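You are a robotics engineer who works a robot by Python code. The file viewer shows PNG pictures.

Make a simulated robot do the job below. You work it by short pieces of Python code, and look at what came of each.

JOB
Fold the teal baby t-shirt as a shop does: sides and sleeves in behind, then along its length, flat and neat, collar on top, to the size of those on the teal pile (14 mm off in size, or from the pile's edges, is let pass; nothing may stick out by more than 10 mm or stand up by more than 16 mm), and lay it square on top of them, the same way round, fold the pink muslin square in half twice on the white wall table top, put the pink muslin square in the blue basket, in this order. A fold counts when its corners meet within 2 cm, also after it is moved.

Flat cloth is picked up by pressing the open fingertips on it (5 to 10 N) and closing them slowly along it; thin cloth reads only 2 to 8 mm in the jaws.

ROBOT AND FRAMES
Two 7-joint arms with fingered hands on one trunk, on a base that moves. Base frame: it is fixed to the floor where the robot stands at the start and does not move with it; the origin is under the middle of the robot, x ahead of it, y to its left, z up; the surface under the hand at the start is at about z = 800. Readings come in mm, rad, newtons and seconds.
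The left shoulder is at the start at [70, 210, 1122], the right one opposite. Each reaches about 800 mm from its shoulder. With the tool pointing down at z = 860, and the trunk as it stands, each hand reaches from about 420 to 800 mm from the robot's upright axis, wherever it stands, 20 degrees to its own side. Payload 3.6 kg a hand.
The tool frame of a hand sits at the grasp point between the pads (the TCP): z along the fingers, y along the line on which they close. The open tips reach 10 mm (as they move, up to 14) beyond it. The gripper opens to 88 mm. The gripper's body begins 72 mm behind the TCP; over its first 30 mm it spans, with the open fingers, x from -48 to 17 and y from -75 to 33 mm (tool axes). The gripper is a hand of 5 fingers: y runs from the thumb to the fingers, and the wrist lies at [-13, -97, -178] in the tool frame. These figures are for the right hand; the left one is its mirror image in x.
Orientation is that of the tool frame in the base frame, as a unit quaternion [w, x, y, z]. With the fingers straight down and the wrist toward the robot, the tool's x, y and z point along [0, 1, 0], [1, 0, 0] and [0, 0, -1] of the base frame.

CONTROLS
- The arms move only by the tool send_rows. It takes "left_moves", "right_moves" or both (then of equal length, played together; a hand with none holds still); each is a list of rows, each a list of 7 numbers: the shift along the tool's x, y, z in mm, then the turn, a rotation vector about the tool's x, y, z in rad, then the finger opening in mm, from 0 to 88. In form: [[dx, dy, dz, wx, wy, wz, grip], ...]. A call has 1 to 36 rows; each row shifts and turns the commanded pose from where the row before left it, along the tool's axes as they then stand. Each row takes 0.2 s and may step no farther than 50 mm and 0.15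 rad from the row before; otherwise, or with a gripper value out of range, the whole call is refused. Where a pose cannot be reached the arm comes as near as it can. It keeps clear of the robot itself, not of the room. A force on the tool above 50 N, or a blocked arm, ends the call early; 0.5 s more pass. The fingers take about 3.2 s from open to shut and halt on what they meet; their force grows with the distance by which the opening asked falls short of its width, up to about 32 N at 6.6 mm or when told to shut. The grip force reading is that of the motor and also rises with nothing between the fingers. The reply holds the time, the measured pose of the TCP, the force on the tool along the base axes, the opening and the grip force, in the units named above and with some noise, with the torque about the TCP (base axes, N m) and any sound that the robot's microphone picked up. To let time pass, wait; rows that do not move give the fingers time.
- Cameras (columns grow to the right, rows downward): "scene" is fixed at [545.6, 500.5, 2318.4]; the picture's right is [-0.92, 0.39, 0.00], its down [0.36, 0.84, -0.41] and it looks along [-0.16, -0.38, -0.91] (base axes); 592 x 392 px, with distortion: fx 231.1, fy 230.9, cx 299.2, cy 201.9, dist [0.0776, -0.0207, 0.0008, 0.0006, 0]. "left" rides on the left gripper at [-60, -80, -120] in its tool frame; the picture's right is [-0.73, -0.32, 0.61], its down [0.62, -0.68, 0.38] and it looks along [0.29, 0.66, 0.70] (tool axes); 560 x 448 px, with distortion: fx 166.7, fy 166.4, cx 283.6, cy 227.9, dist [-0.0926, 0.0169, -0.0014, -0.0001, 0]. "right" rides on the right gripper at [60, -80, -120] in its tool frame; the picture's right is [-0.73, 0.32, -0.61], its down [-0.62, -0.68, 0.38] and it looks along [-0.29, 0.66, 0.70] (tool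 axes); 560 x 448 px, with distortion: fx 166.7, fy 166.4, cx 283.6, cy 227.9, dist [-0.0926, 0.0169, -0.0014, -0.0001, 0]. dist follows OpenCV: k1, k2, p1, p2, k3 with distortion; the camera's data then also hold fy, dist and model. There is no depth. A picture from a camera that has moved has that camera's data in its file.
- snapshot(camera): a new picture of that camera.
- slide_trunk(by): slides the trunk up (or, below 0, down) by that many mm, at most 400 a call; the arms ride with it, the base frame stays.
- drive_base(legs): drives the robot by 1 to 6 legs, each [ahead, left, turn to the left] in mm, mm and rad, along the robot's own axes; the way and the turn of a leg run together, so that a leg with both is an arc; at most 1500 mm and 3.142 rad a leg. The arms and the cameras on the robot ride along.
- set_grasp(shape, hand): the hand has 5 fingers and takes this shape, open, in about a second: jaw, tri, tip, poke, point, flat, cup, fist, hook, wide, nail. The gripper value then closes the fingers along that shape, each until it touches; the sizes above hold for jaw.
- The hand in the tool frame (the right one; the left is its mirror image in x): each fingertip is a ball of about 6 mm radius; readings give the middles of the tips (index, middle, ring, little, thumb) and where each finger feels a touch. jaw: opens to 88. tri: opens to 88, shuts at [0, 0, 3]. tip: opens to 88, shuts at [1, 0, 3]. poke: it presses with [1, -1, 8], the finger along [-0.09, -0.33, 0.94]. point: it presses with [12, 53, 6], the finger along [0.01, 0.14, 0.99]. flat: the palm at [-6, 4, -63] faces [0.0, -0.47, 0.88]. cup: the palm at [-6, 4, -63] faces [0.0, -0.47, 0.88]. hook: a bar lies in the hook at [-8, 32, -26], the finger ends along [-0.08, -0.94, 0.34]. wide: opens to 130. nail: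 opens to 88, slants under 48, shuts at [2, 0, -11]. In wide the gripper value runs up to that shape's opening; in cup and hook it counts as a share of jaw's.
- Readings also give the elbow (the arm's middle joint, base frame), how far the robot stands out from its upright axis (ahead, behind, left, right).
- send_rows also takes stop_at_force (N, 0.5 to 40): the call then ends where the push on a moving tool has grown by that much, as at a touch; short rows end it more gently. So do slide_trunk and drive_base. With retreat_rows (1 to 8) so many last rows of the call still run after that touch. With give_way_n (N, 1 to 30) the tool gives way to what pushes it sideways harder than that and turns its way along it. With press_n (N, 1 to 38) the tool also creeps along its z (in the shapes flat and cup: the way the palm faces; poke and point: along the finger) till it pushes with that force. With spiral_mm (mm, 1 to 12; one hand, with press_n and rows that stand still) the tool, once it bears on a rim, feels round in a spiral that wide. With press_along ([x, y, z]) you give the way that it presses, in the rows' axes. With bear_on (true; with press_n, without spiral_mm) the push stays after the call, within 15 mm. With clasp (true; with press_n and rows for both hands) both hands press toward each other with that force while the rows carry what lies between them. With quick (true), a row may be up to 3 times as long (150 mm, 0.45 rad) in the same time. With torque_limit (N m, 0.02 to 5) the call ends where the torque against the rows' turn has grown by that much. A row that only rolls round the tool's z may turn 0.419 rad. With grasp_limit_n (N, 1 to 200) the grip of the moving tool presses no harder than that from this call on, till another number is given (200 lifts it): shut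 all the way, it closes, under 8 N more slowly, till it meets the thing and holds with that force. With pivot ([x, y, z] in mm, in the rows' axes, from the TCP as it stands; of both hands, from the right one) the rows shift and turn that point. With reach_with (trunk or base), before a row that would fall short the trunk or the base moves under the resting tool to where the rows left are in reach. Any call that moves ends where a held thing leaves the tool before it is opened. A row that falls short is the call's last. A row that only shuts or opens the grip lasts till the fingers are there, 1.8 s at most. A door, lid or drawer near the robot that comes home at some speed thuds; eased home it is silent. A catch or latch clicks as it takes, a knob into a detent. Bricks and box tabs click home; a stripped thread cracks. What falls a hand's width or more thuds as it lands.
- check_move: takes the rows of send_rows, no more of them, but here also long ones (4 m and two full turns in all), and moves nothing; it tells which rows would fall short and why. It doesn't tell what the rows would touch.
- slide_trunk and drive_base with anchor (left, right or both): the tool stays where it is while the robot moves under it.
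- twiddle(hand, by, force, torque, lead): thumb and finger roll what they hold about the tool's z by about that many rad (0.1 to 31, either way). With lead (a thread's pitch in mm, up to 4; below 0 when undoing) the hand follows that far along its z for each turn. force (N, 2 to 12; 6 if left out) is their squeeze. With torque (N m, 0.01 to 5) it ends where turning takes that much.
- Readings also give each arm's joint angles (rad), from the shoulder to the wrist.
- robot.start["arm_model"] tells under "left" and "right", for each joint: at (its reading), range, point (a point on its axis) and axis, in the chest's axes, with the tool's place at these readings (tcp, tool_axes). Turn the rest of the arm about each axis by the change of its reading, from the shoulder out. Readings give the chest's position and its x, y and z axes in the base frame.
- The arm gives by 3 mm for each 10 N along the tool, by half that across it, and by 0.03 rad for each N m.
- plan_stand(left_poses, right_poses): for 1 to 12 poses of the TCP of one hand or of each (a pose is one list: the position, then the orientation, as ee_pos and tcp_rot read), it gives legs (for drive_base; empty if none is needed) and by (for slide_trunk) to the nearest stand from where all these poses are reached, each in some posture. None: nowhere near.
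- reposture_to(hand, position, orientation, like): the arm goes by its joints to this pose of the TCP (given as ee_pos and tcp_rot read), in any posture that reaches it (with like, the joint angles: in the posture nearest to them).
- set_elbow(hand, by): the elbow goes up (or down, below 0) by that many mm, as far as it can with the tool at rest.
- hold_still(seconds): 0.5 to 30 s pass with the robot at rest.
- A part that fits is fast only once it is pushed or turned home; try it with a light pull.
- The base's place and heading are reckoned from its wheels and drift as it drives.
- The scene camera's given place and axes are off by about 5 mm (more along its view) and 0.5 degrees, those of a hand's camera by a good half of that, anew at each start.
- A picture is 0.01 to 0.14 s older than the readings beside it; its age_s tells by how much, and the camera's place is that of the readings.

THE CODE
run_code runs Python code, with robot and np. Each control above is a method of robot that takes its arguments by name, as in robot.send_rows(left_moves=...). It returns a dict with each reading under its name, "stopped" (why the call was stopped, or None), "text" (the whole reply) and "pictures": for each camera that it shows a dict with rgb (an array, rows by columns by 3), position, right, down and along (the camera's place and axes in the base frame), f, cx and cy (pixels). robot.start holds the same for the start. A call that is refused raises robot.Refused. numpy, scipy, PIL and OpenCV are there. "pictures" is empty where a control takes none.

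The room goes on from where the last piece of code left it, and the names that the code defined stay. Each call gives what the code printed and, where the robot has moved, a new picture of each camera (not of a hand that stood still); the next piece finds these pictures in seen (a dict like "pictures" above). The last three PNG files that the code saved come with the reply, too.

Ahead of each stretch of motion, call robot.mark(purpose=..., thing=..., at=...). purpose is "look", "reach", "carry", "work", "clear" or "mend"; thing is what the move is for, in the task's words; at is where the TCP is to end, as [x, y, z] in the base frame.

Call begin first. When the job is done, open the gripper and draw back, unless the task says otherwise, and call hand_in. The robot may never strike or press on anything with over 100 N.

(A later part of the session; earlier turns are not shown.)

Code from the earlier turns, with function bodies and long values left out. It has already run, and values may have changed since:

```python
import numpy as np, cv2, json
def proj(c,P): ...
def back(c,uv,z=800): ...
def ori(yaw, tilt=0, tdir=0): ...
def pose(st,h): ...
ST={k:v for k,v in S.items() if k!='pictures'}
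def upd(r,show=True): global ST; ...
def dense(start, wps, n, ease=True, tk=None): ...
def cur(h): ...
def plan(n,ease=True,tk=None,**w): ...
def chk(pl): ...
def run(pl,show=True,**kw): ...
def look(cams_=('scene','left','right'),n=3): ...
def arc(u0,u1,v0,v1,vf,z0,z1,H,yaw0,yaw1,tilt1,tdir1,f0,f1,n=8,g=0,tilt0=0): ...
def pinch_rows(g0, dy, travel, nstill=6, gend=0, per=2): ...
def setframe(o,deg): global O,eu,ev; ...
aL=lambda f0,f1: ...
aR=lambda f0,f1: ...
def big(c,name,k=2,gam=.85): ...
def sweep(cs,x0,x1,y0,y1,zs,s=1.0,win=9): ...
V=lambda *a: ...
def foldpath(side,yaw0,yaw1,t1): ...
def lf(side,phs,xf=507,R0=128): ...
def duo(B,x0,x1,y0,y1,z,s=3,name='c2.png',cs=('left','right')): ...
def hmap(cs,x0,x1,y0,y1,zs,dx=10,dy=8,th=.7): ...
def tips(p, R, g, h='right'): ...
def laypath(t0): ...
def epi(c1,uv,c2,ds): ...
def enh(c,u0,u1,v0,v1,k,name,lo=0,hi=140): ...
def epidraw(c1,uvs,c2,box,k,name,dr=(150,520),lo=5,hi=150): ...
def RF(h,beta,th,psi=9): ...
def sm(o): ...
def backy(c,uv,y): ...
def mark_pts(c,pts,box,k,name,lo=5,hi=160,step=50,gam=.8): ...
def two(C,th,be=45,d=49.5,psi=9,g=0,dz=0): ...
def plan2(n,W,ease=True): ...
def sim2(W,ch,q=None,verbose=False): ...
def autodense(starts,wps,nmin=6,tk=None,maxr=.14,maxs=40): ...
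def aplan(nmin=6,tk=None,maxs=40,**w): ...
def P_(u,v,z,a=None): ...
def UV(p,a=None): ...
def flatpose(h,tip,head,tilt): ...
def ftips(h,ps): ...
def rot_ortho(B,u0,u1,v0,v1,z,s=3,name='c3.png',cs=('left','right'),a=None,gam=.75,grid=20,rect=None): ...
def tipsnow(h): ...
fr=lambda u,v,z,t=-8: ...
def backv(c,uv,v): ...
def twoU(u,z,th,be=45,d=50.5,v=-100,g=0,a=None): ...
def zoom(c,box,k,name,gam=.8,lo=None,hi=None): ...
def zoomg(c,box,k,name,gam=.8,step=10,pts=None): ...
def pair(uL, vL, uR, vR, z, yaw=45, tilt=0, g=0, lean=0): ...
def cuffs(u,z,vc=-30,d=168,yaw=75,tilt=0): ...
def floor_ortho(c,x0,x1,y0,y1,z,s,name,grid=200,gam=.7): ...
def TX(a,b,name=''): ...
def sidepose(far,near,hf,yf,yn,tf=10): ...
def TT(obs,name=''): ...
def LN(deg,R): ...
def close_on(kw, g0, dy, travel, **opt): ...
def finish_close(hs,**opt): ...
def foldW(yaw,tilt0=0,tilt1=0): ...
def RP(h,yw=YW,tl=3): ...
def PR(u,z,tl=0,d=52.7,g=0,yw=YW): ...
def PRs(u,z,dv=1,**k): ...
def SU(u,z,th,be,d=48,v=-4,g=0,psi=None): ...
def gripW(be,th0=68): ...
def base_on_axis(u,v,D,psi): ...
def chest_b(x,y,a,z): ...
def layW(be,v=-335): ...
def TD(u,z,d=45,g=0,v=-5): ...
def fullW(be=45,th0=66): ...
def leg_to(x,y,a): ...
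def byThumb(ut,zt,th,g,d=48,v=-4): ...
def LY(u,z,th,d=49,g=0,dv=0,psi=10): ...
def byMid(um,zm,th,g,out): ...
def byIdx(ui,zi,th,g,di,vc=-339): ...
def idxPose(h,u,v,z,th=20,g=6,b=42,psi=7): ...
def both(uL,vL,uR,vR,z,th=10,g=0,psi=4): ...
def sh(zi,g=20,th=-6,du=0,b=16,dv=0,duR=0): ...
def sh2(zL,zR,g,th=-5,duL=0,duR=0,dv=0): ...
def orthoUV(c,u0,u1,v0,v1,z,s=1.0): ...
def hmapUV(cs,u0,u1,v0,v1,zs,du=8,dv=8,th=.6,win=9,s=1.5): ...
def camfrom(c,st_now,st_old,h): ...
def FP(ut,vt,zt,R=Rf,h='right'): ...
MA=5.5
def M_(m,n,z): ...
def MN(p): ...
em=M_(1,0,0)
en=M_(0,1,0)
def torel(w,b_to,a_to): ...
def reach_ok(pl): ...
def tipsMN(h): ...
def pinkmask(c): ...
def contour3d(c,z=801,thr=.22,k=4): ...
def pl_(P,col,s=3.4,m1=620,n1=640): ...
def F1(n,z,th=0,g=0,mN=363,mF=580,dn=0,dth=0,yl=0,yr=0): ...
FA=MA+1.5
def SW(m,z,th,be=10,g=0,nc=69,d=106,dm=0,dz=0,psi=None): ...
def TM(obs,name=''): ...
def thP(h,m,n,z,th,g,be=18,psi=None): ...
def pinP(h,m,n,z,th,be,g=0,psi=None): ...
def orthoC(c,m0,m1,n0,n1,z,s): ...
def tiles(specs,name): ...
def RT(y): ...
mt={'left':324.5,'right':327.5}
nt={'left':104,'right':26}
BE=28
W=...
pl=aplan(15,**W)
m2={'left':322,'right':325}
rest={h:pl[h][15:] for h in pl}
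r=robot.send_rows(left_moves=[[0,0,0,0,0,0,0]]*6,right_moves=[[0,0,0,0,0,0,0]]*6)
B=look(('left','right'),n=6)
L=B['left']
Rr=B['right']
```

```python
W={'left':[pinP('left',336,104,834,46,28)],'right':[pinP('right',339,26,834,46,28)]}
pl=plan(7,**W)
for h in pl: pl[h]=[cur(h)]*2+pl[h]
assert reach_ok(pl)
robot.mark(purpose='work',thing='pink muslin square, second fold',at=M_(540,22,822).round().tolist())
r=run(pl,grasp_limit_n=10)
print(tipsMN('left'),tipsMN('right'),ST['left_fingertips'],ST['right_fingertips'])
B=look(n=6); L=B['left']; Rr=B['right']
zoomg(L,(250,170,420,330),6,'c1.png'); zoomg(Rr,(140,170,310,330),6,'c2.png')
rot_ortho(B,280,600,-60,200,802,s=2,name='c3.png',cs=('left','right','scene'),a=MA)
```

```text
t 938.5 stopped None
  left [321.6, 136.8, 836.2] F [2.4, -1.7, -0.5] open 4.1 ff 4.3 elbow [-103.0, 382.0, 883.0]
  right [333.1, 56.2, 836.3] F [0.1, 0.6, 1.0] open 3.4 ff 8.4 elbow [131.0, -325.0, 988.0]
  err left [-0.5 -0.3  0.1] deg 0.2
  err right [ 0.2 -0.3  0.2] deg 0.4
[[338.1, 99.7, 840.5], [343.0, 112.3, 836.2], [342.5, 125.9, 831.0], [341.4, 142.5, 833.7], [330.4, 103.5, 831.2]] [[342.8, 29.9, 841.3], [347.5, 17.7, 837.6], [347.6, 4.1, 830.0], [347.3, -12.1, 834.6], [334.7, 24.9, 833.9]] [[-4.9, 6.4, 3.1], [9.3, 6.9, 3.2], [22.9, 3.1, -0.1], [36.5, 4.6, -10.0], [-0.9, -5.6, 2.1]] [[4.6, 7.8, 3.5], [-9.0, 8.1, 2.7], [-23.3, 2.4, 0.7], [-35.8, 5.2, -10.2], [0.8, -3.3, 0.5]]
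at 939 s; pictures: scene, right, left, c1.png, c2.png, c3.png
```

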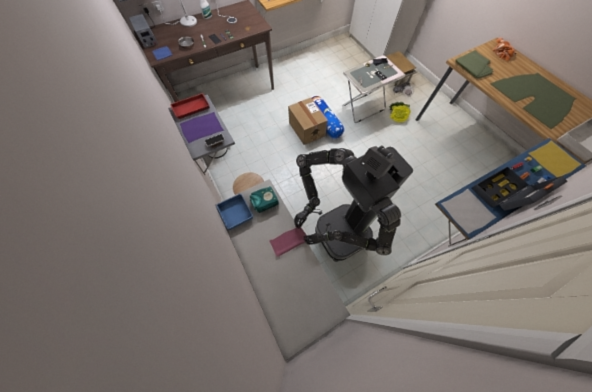

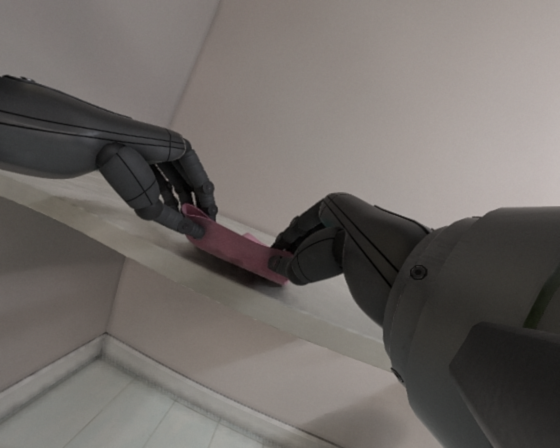

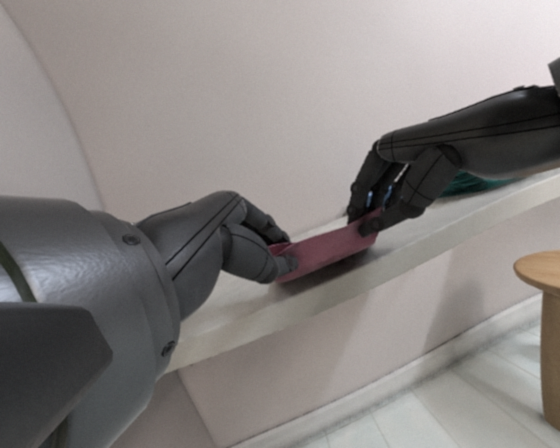

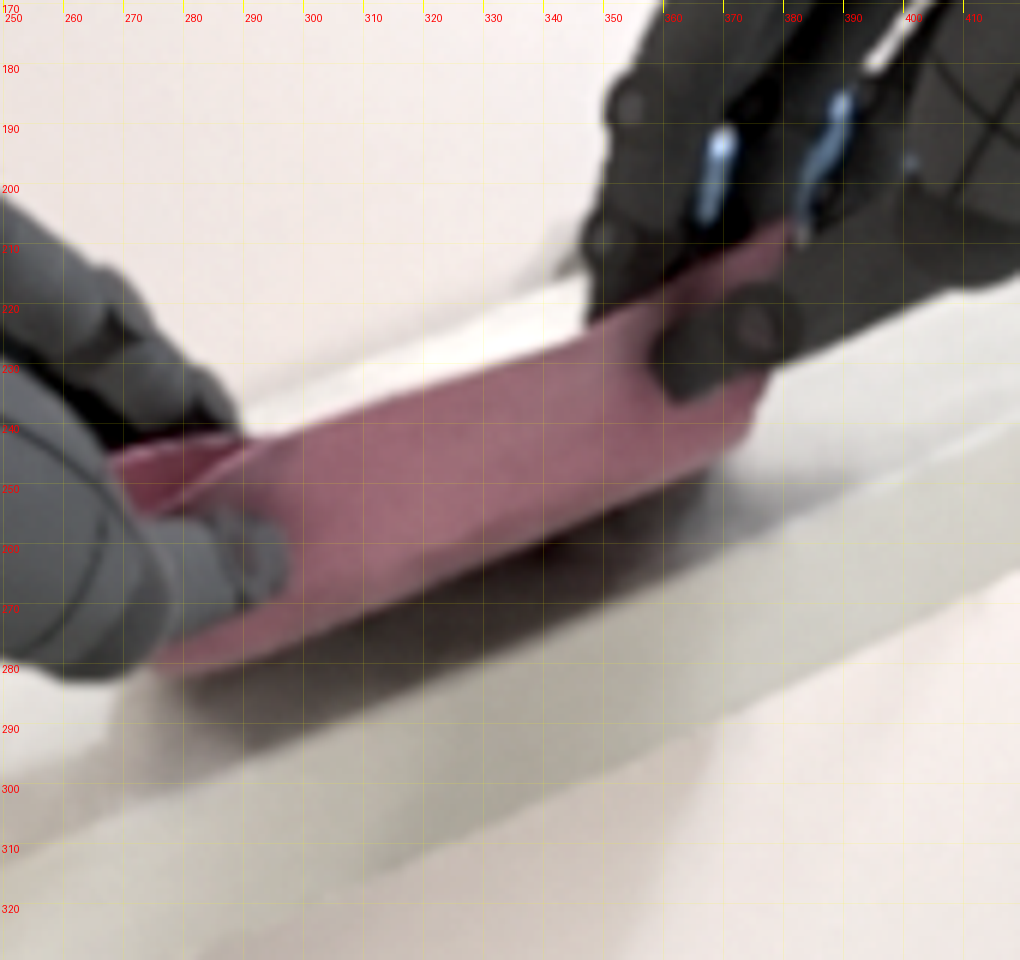

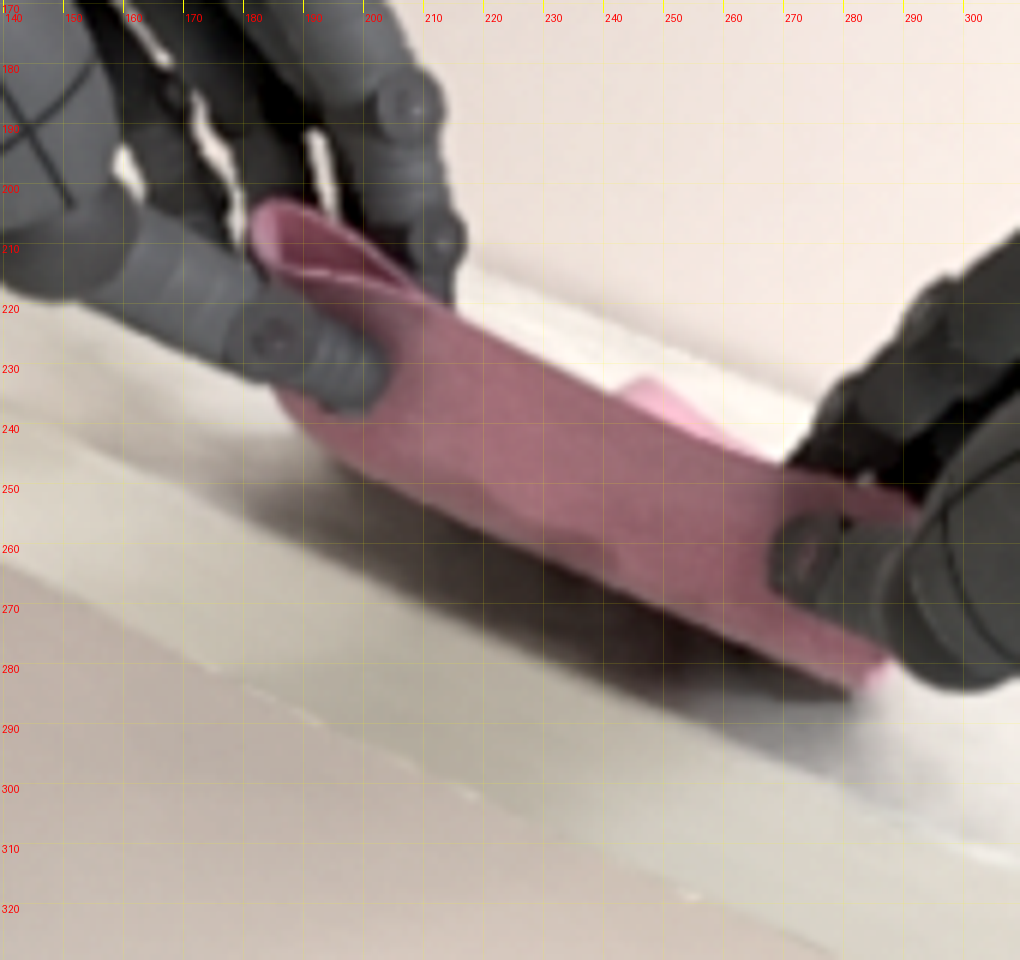

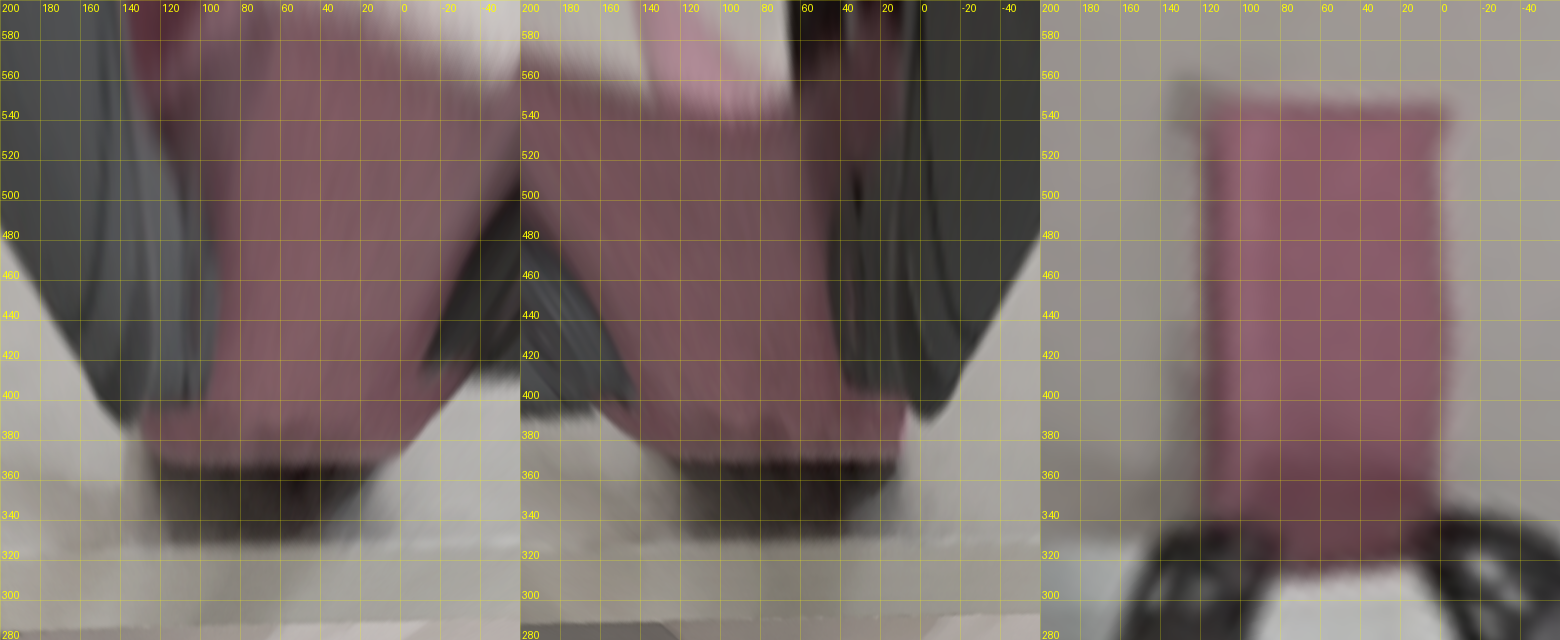

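```python
path=[(358,858,28,28),(398,884,10,27),(438,889,0,26),(482,867,-8,25),(512,841,-13,25),(526,826,-15,25)]
W={'left':[],'right':[]}
for i,(m,z,th,be) in enumerate(path):
    f=i/(len(path)-1); dm=1.5*(1-f)-1*f
    W['left'].append(pinP('left',m-dm,104.5,z,th,be,psi=FA-2*f)); W['right'].append(pinP('right',m+dm,26,z,th,be,psi=FA-2*f))
pl=aplan(25,**W); print(len(pl['left']))
print([int(np.linalg.norm(a[0]+a[1]@V(-60,-80,-120)-b[0]-b[1]@V(60,-80,-120))) for a,b in zip(pl['left'],pl['right'])][::3])
assert reach_ok(pl)
r=run(pl)
print(tipsMN('left'),tipsMN('right'))
B=look(n=6); L=B['left']; Rr=B['right']
rot_ortho(B,400,600,-40,170,803,s=2.6,name='c3.png',cs=('left','right'),a=MA)
big(L,'c1.png'); big(Rr,'c2.png')
```

```text
25
[88, 88, 88, 86, 81, 75, 74, 74, 74]
t 944.8 stopped None
  left [516.6, 156.3, 829.3] F [0.7, -0.8, -0.6] open 1.7 ff 4.8 elbow [173.0, 328.0, 1023.0]
  right [520.6, 75.0, 828.7] F [0.0, 1.2, 0.3] open 1.7 ff 10.5 elbow [252.0, -192.0, 1092.0]
  err left [1.4 0.2 0.2] deg 0.2
  err right [-0.4  0.2 -0.4] deg 0.4
[[535.2, 100.3, 827.0], [534.3, 113.1, 820.6], [528.6, 126.5, 820.0], [531.3, 143.5, 822.2], [524.8, 104.9, 828.8]] [[532.1, 31.6, 827.4], [528.9, 17.0, 820.4], [524.4, 3.9, 818.6], [527.6, -11.7, 822.2], [522.2, 25.7, 829.4]]
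at 945 s; pictures: scene, right, left, c3.png, c1.png, c2.png
```

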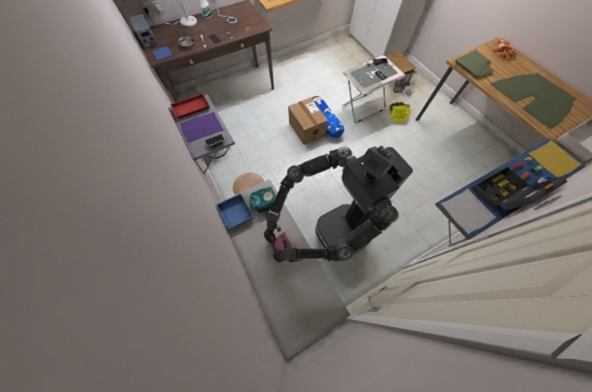

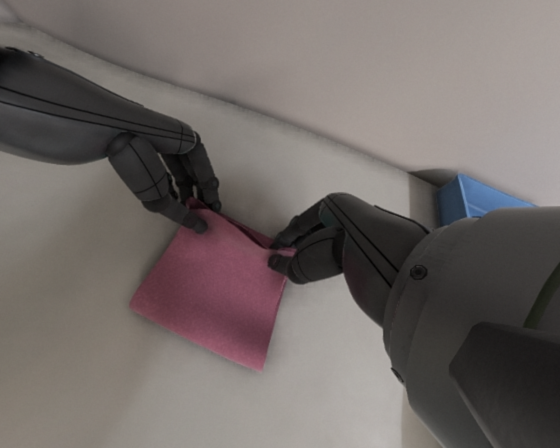

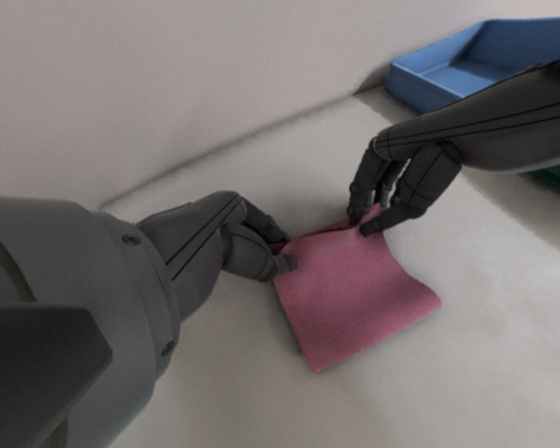

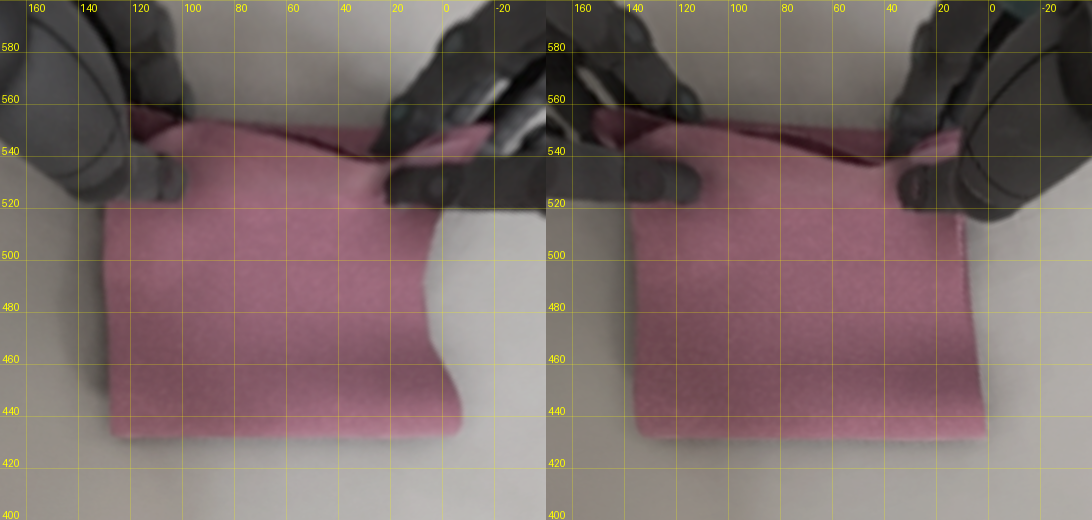

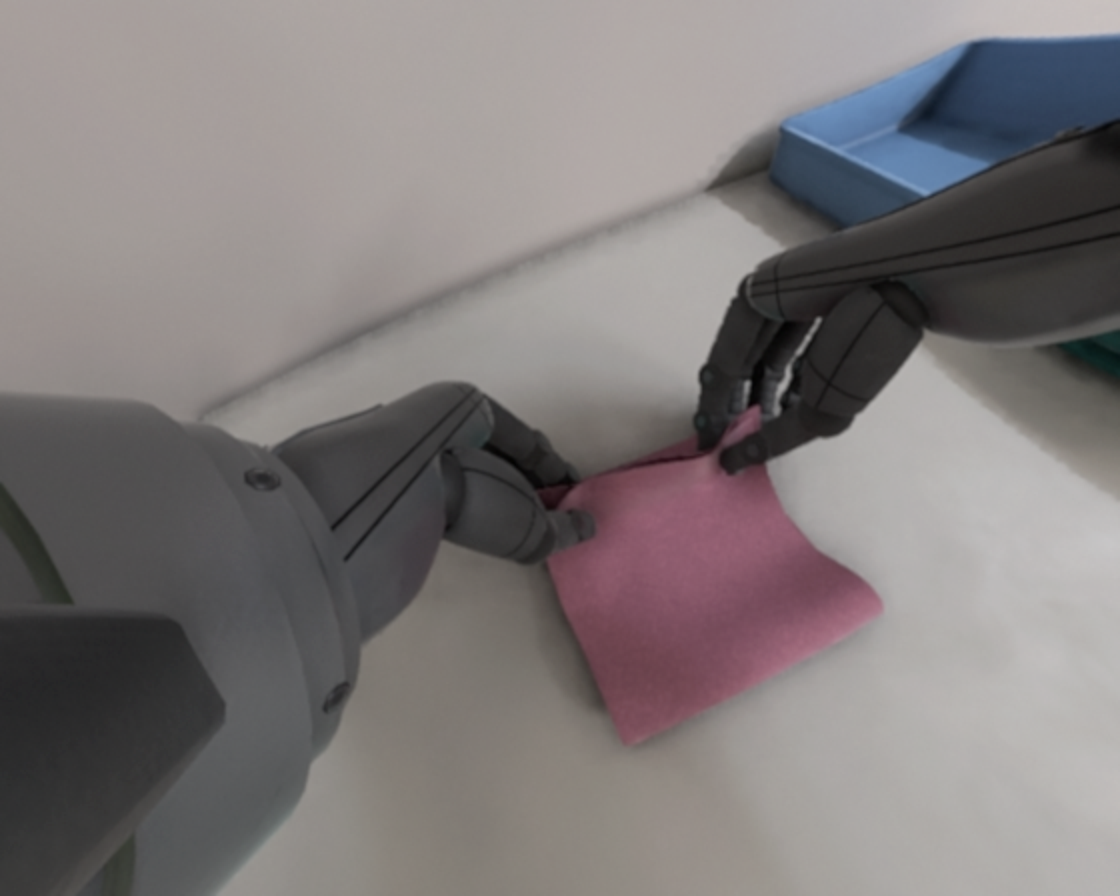

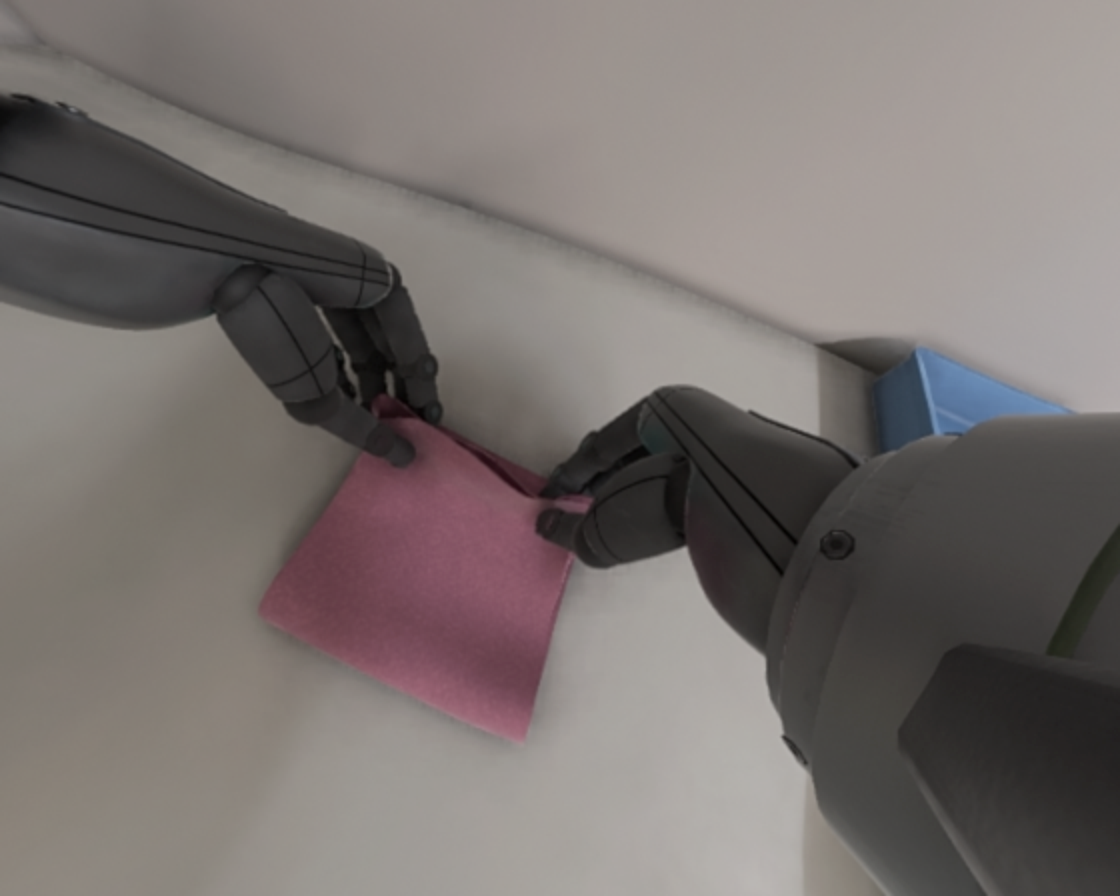

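```python
zoomg(L,(330,185,450,330),7,'c1.png',step=5); zoomg(Rr,(170,185,310,300),8,'c2.png',step=5)
TM([(L,(379,203)),(Rr,(295,249))],'held corner R')
TM([(L,(441,303)),(Rr,(262,370))],'fold R')
TM([(L,(314,372)),(Rr,(130,305))],'fold L')
TM([(L,(409,275)),(Rr,(275,319))],'sag R?')
```

```text
held corner R [530.6  16.7 853.5] [[0.4, 0.8], [0.4, -0.9]]
fold R [437.7   2.7 817.6] [[0.7, 0.8], [0.4, -1.1]]
fold L [437.8 123.1 819.6] [[-0.3, -0.9], [-0.7, 0.7]]
sag R? [472.2   6.8 808.6] [[-1.9, -3.5], [-1.9, 3.6]]
at 945 s; pictures: c1.png, c2.png
```

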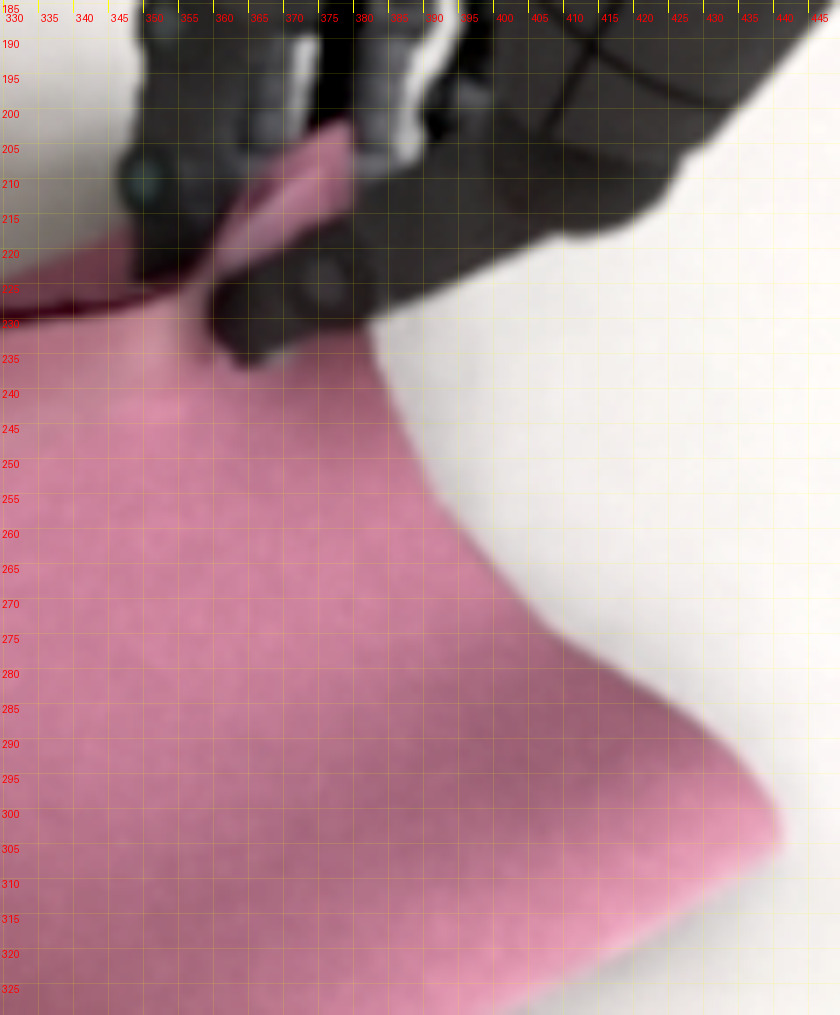

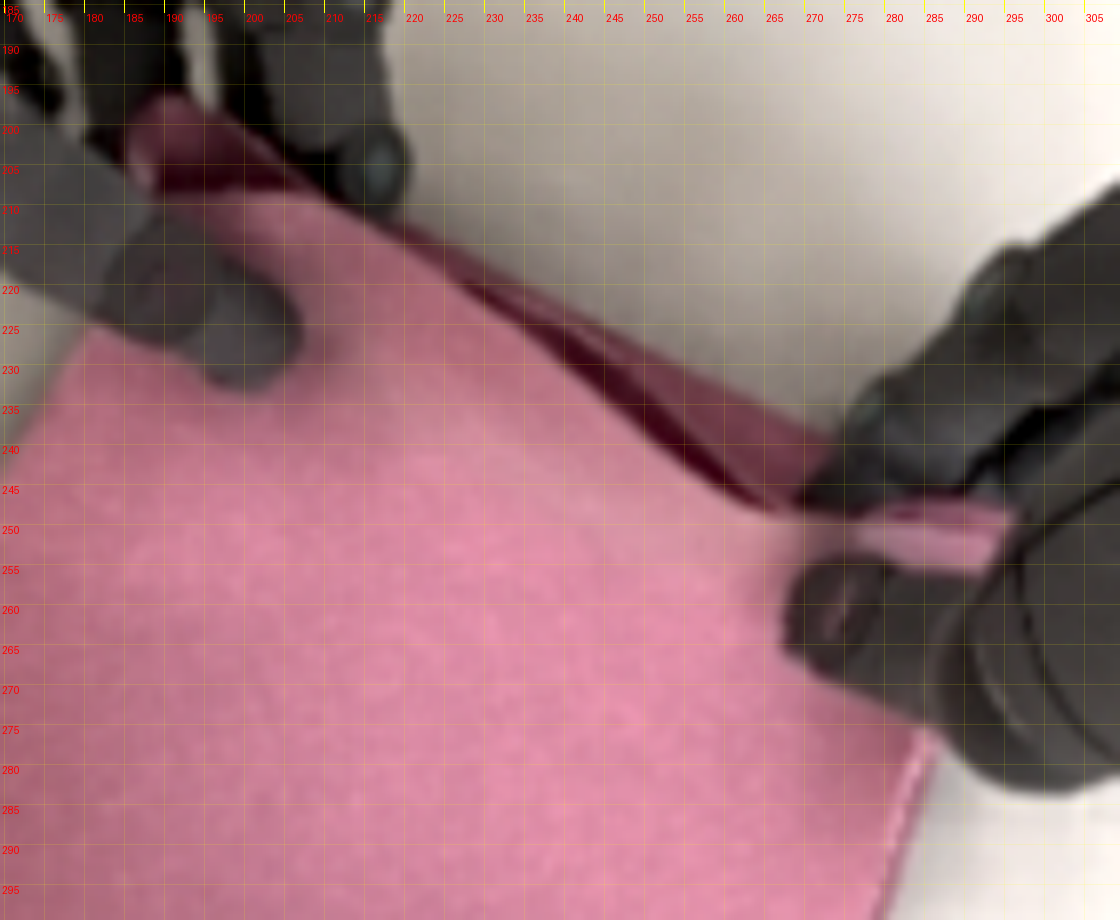

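```python
ptsL=[(382.5,232),(386,243),(391,255),(399,265),(408,275),(418,280.5),(428,286.5),(436,293.5),(441,301),(439.5,306.5)]
mR=pinkmask(Rr)
from scipy.ndimage import map_coordinates
prev=None;S=0
for uv in ptsL:
    zs=np.arange(800,845,.25); P=np.array([back(L,np.array(uv,float),z)[0] for z in zs]); q=proj(Rr,P)
    v=map_coordinates(mR,[q[:,1],q[:,0]],order=1); ins=v>.2
    i=np.argmax(ins) if ins.any() else -1
    p=MN(P[i]); 
    if prev is not None: S+=np.linalg.norm(p-prev)
    prev=p; print(uv,np.round(p,1),round(S,1))
tiles([[(L,520,575,-10,140,803,3.7),(Rr,520,575,-10,140,803,3.7)]],'c1.png')
```

```text
(382.5, 232) [514.5  10.5 820.5] 0
(386, 243) [504.8   8.9 811. ] 13.7
(391, 255) [492.8   6.8 801.5] 29.2
(399, 265) [480.6   5.6 801. ] 41.4
(408, 275) [468.5   4.2 801.8] 53.6
(418, 280.5) [461.4   4.9 812. ] 66.1
(428, 286.5) [454.7   5.4 820.2] 76.7
(436, 293.5) [447.5   4.2 822. ] 84.2
(441, 301) [440.6   3.6 820.5] 91.3
(439.5, 306.5) [435.2   2.3 811.8] 101.7
at 945 s; pictures: t.png, c1.png
```

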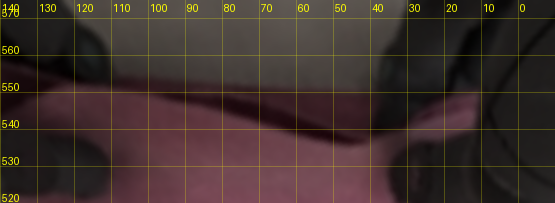

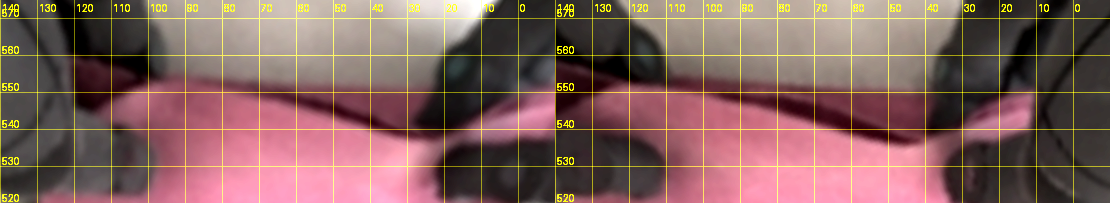

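```python
pl={}
for h,s in (('left',1),('right',-1)):
    p,R,_=cur(h)
    b=p+em*0.5-V(0,0,4.5)
    q=[(p+(b-p)*k/3,R,0) for k in (1,2,3)]
    for k in range(5): q.append((b+em*min(12,3.2*k)+V(0,0,1.3*k),R,24))
    last=q[-1]
    R2=RF(h,25,0,FA)
    q+=dense(last,[(last[0]+em*15+V(0,0,4),R,24),(last[0]+em*24+V(0,0,24)+en*s*5,R,24),(last[0]+em*3+V(0,0,68)+en*s*22,R2,24)],12,True,None)
    pl[h]=q
assert reach_ok(pl)
print([round(float(tips(*x)[:,2].min()),1) for x in pl['right']])
robot.mark(purpose='clear',thing='pink muslin square',at=pl['right'][-1][0].round().tolist())
r=run(pl)
B=look(n=10); L=B['left']; Rr=B['right']
rot_ortho(B,410,590,-30,160,805,s=3,name='c3.png',cs=('left','right'),a=MA)
zoomg(L,(270,220,450,400),6,'c1.png'); zoomg(Rr,(110,220,290,400),6,'c2.png')
```

```text
[815.6, 814.1, 812.6, 809.5, 810.8, 812.1, 813.4, 814.7, 815.0, 816.1, 819.3, 830.9, 844.3, 856.8, 868.2, 876.8, 882.2, 885.1, 886.5, 887.3]
t 949.8 stopped None
  left [529.3, 179.4, 898.0] F [1.6, -0.3, -0.9] open 23.1 ff 0.0 elbow [157.0, 377.0, 1022.0]
  right [538.3, 54.3, 898.1] F [-0.3, 1.5, 0.2] open 24.8 ff 0.1 elbow [248.0, -242.0, 1130.0]
  err left [-0.6 -0.3  0. ] deg 0.5
  err right [ 0.2 -0.3  0.7] deg 0.7
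at 950 s; pictures: scene, right, left, c3.png, c1.png, c2.png
```

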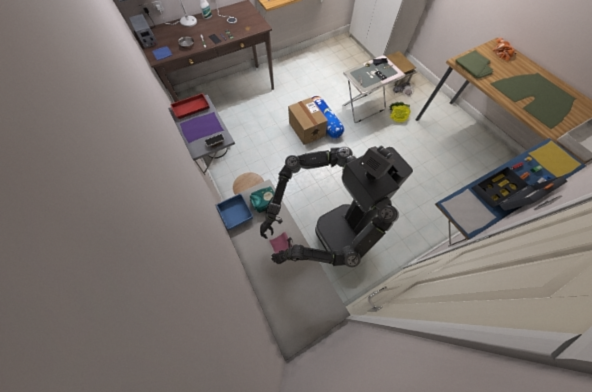

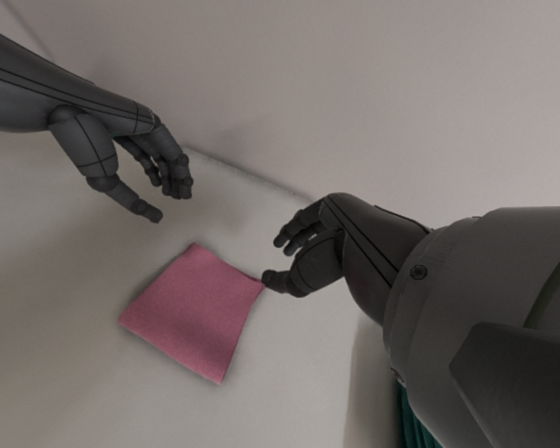

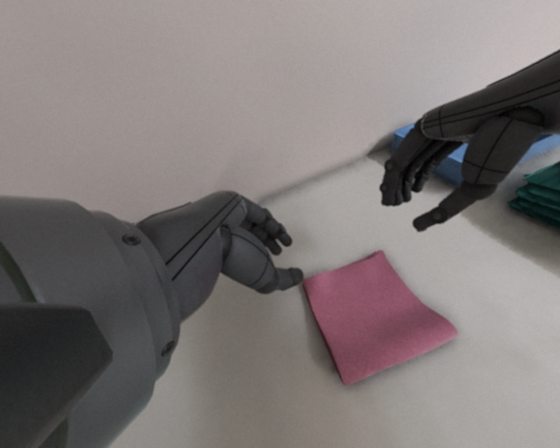

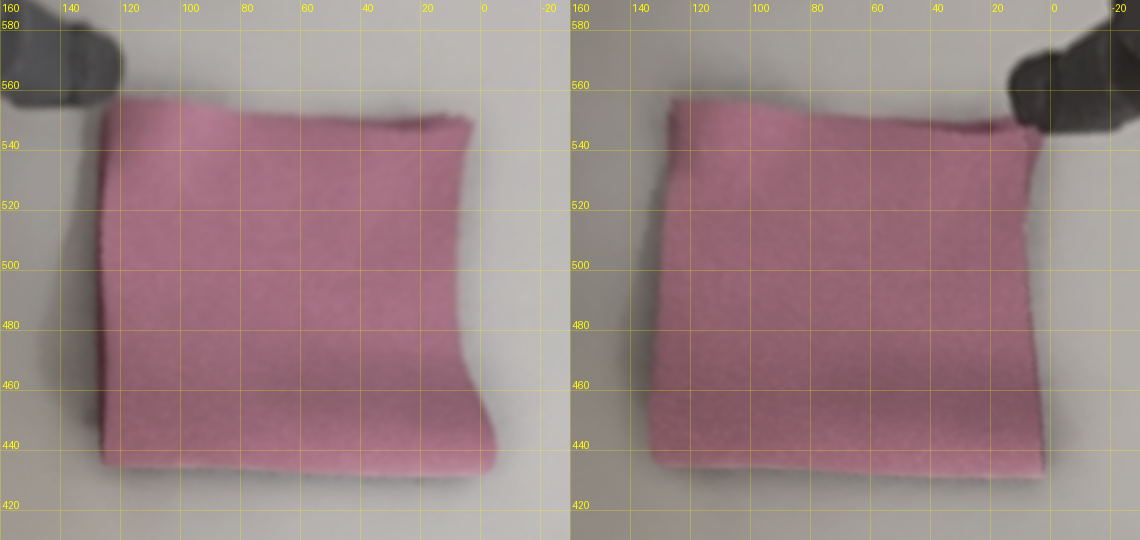

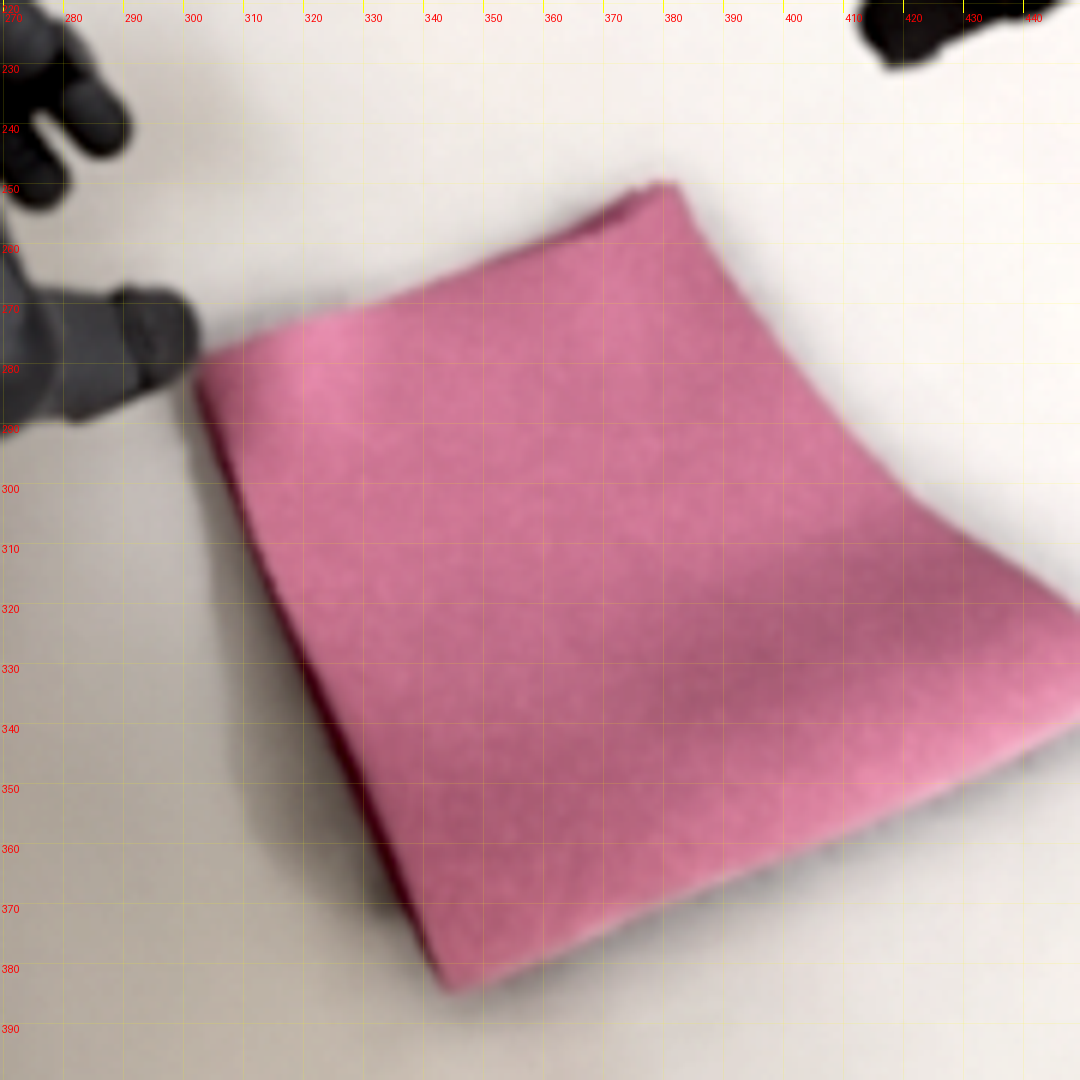

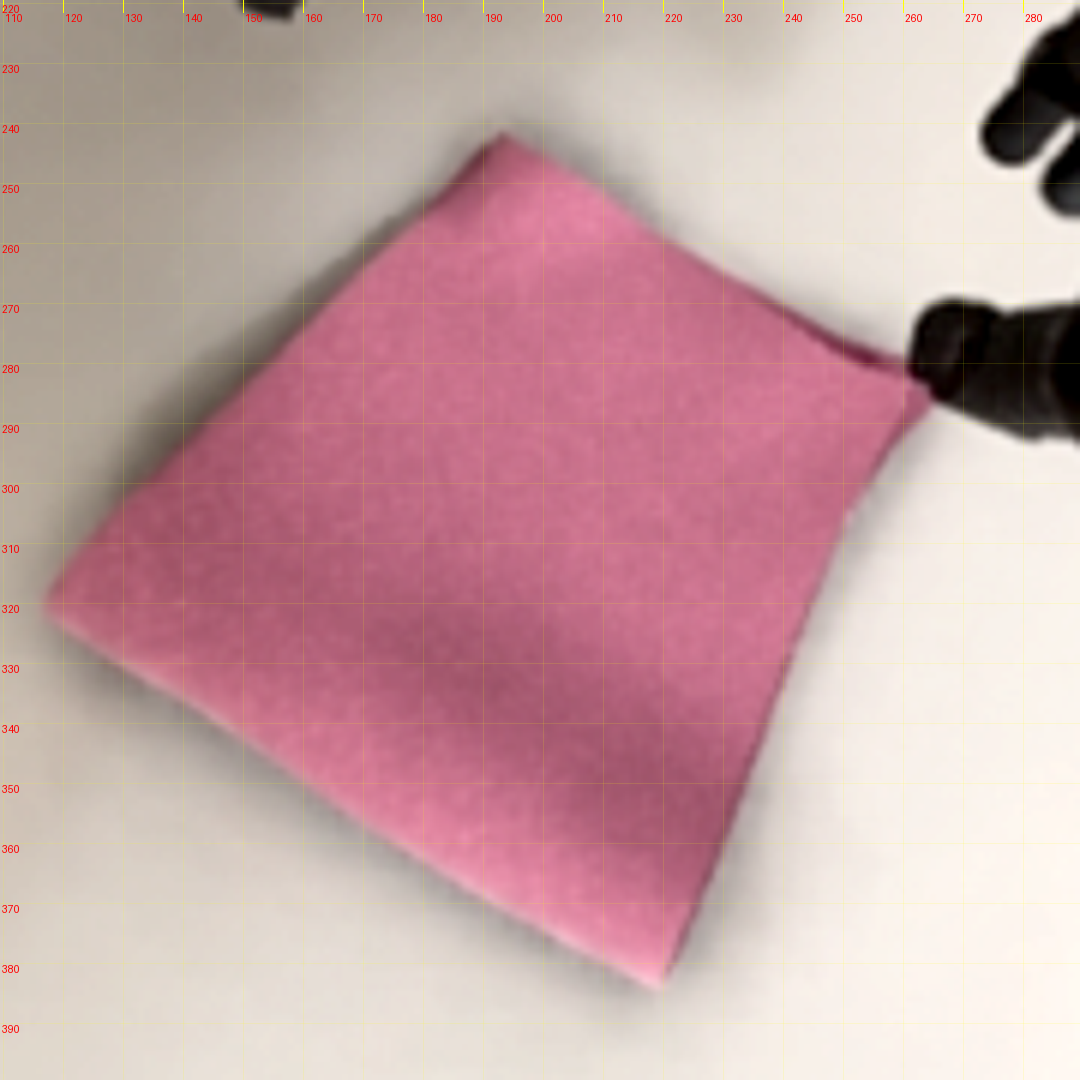

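```python
y0=75
c0=np.array([496.,80.])
st_=(M_(c0[0],c0[1],826),RT(MA+y0),44)
obs=SW(285,880,36,24,30,nc=62,d=135)['left']
pl=aplan(10,right=[(M_(515,45,875),ori(MA+y0*.55,0),44),st_],left=[(M_(410,190,905),RF('left',24,15,FA),30),obs],tk=[0,.55,1])
print(len(pl['left']),[int(np.linalg.norm(a[0]+a[1]@V(-60,-80,-120)-b[0]-b[1]@V(60,-80,-120))) for a,b in zip(pl['left'],pl['right'])])
print(np.round(MN(tips(*st_))).tolist())
assert reach_ok(pl)
robot.mark(purpose='reach',thing='pink muslin square',at=M_(c0[0],c0[1],815).round().tolist())
r=run(pl)
z=pose(ST,'right')[0][2]
pl=plan(27,tk=[0,.5,.8,1],right=[(M_(462,74,z),RT(MA+y0-46),44),(M_(420,66,z),RT(MA+y0-77),44),(M_(386,62,z),RT(MA+y0-88),44)])
pl['right']=[cur('right')]*7+pl['right']
assert reach_ok(pl); chk(pl)
robot.mark(purpose='work',thing='pink muslin square, bring an open edge over the table edge',at=M_(386,62,815).round().tolist())
r=run(pl,press_n=6)
print(tipsMN('right'))
B=look(n=6); L=B['left']; Rr=B['right']
rot_ortho(B,280,480,-40,170,805,s=2.6,name='c3.png',cs=('left','right','scene'),a=MA)
big(L,'c1.png'); big(Rr,'c2.png')
```

```text
19 [117, 119, 121, 125, 131, 138, 148, 159, 172, 185, 209, 234, 257, 277, 294, 306, 315, 322, 326]
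[[499.0, 108.0, 823.0], [512.0, 105.0, 823.0], [525.0, 102.0, 826.0], [538.0, 100.0, 837.0], [489.0, 52.0, 824.0]]
t 954.3 stopped None
  left [261.9, 223.4, 880.3] F [2.3, -0.7, 0.7] open 29.2 ff 0.0 elbow [-132.0, 487.0, 955.0]
  right [486.6, 128.0, 825.3] F [-0.2, 0.0, 0.9] open 43.2 ff 0.1 elbow [250.0, -142.0, 1074.0]
  err right [ 0.6  0.8 -0.7] deg 0.5
  err left [0.6 0.3 0.3] deg 0.5
right_moves max step 9.1 rot 0.115
every row is in reach
right fingertips at the last pose, as now bent (base frame): [[407.0, 99.0, 823.0], [405.0, 84.0, 823.0], [404.0, 71.0, 826.0], [404.0, 58.0, 835.0], [350.0, 101.0, 823.0]]
t 961.6 stopped None
  left [261.7, 223.5, 880.4] F [2.6, -0.7, 0.6] open 29.2 ff 0.0 elbow [-132.0, 487.0, 955.0]
  right [378.6, 99.7, 811.7] F [1.6, 1.0, 7.3] open 43.9 ff 0.2 elbow [247.0, -182.0, 1072.0]
  err right [  0.3   1.  -13.6] deg 0.6
[[414.9, 61.8, 808.9], [411.6, 47.9, 808.8], [408.2, 33.8, 812.2], [407.7, 20.8, 821.6], [358.0, 69.1, 808.0]]
at 962 s; pictures: scene, right, left, c3.png, c1.png, c2.png
```

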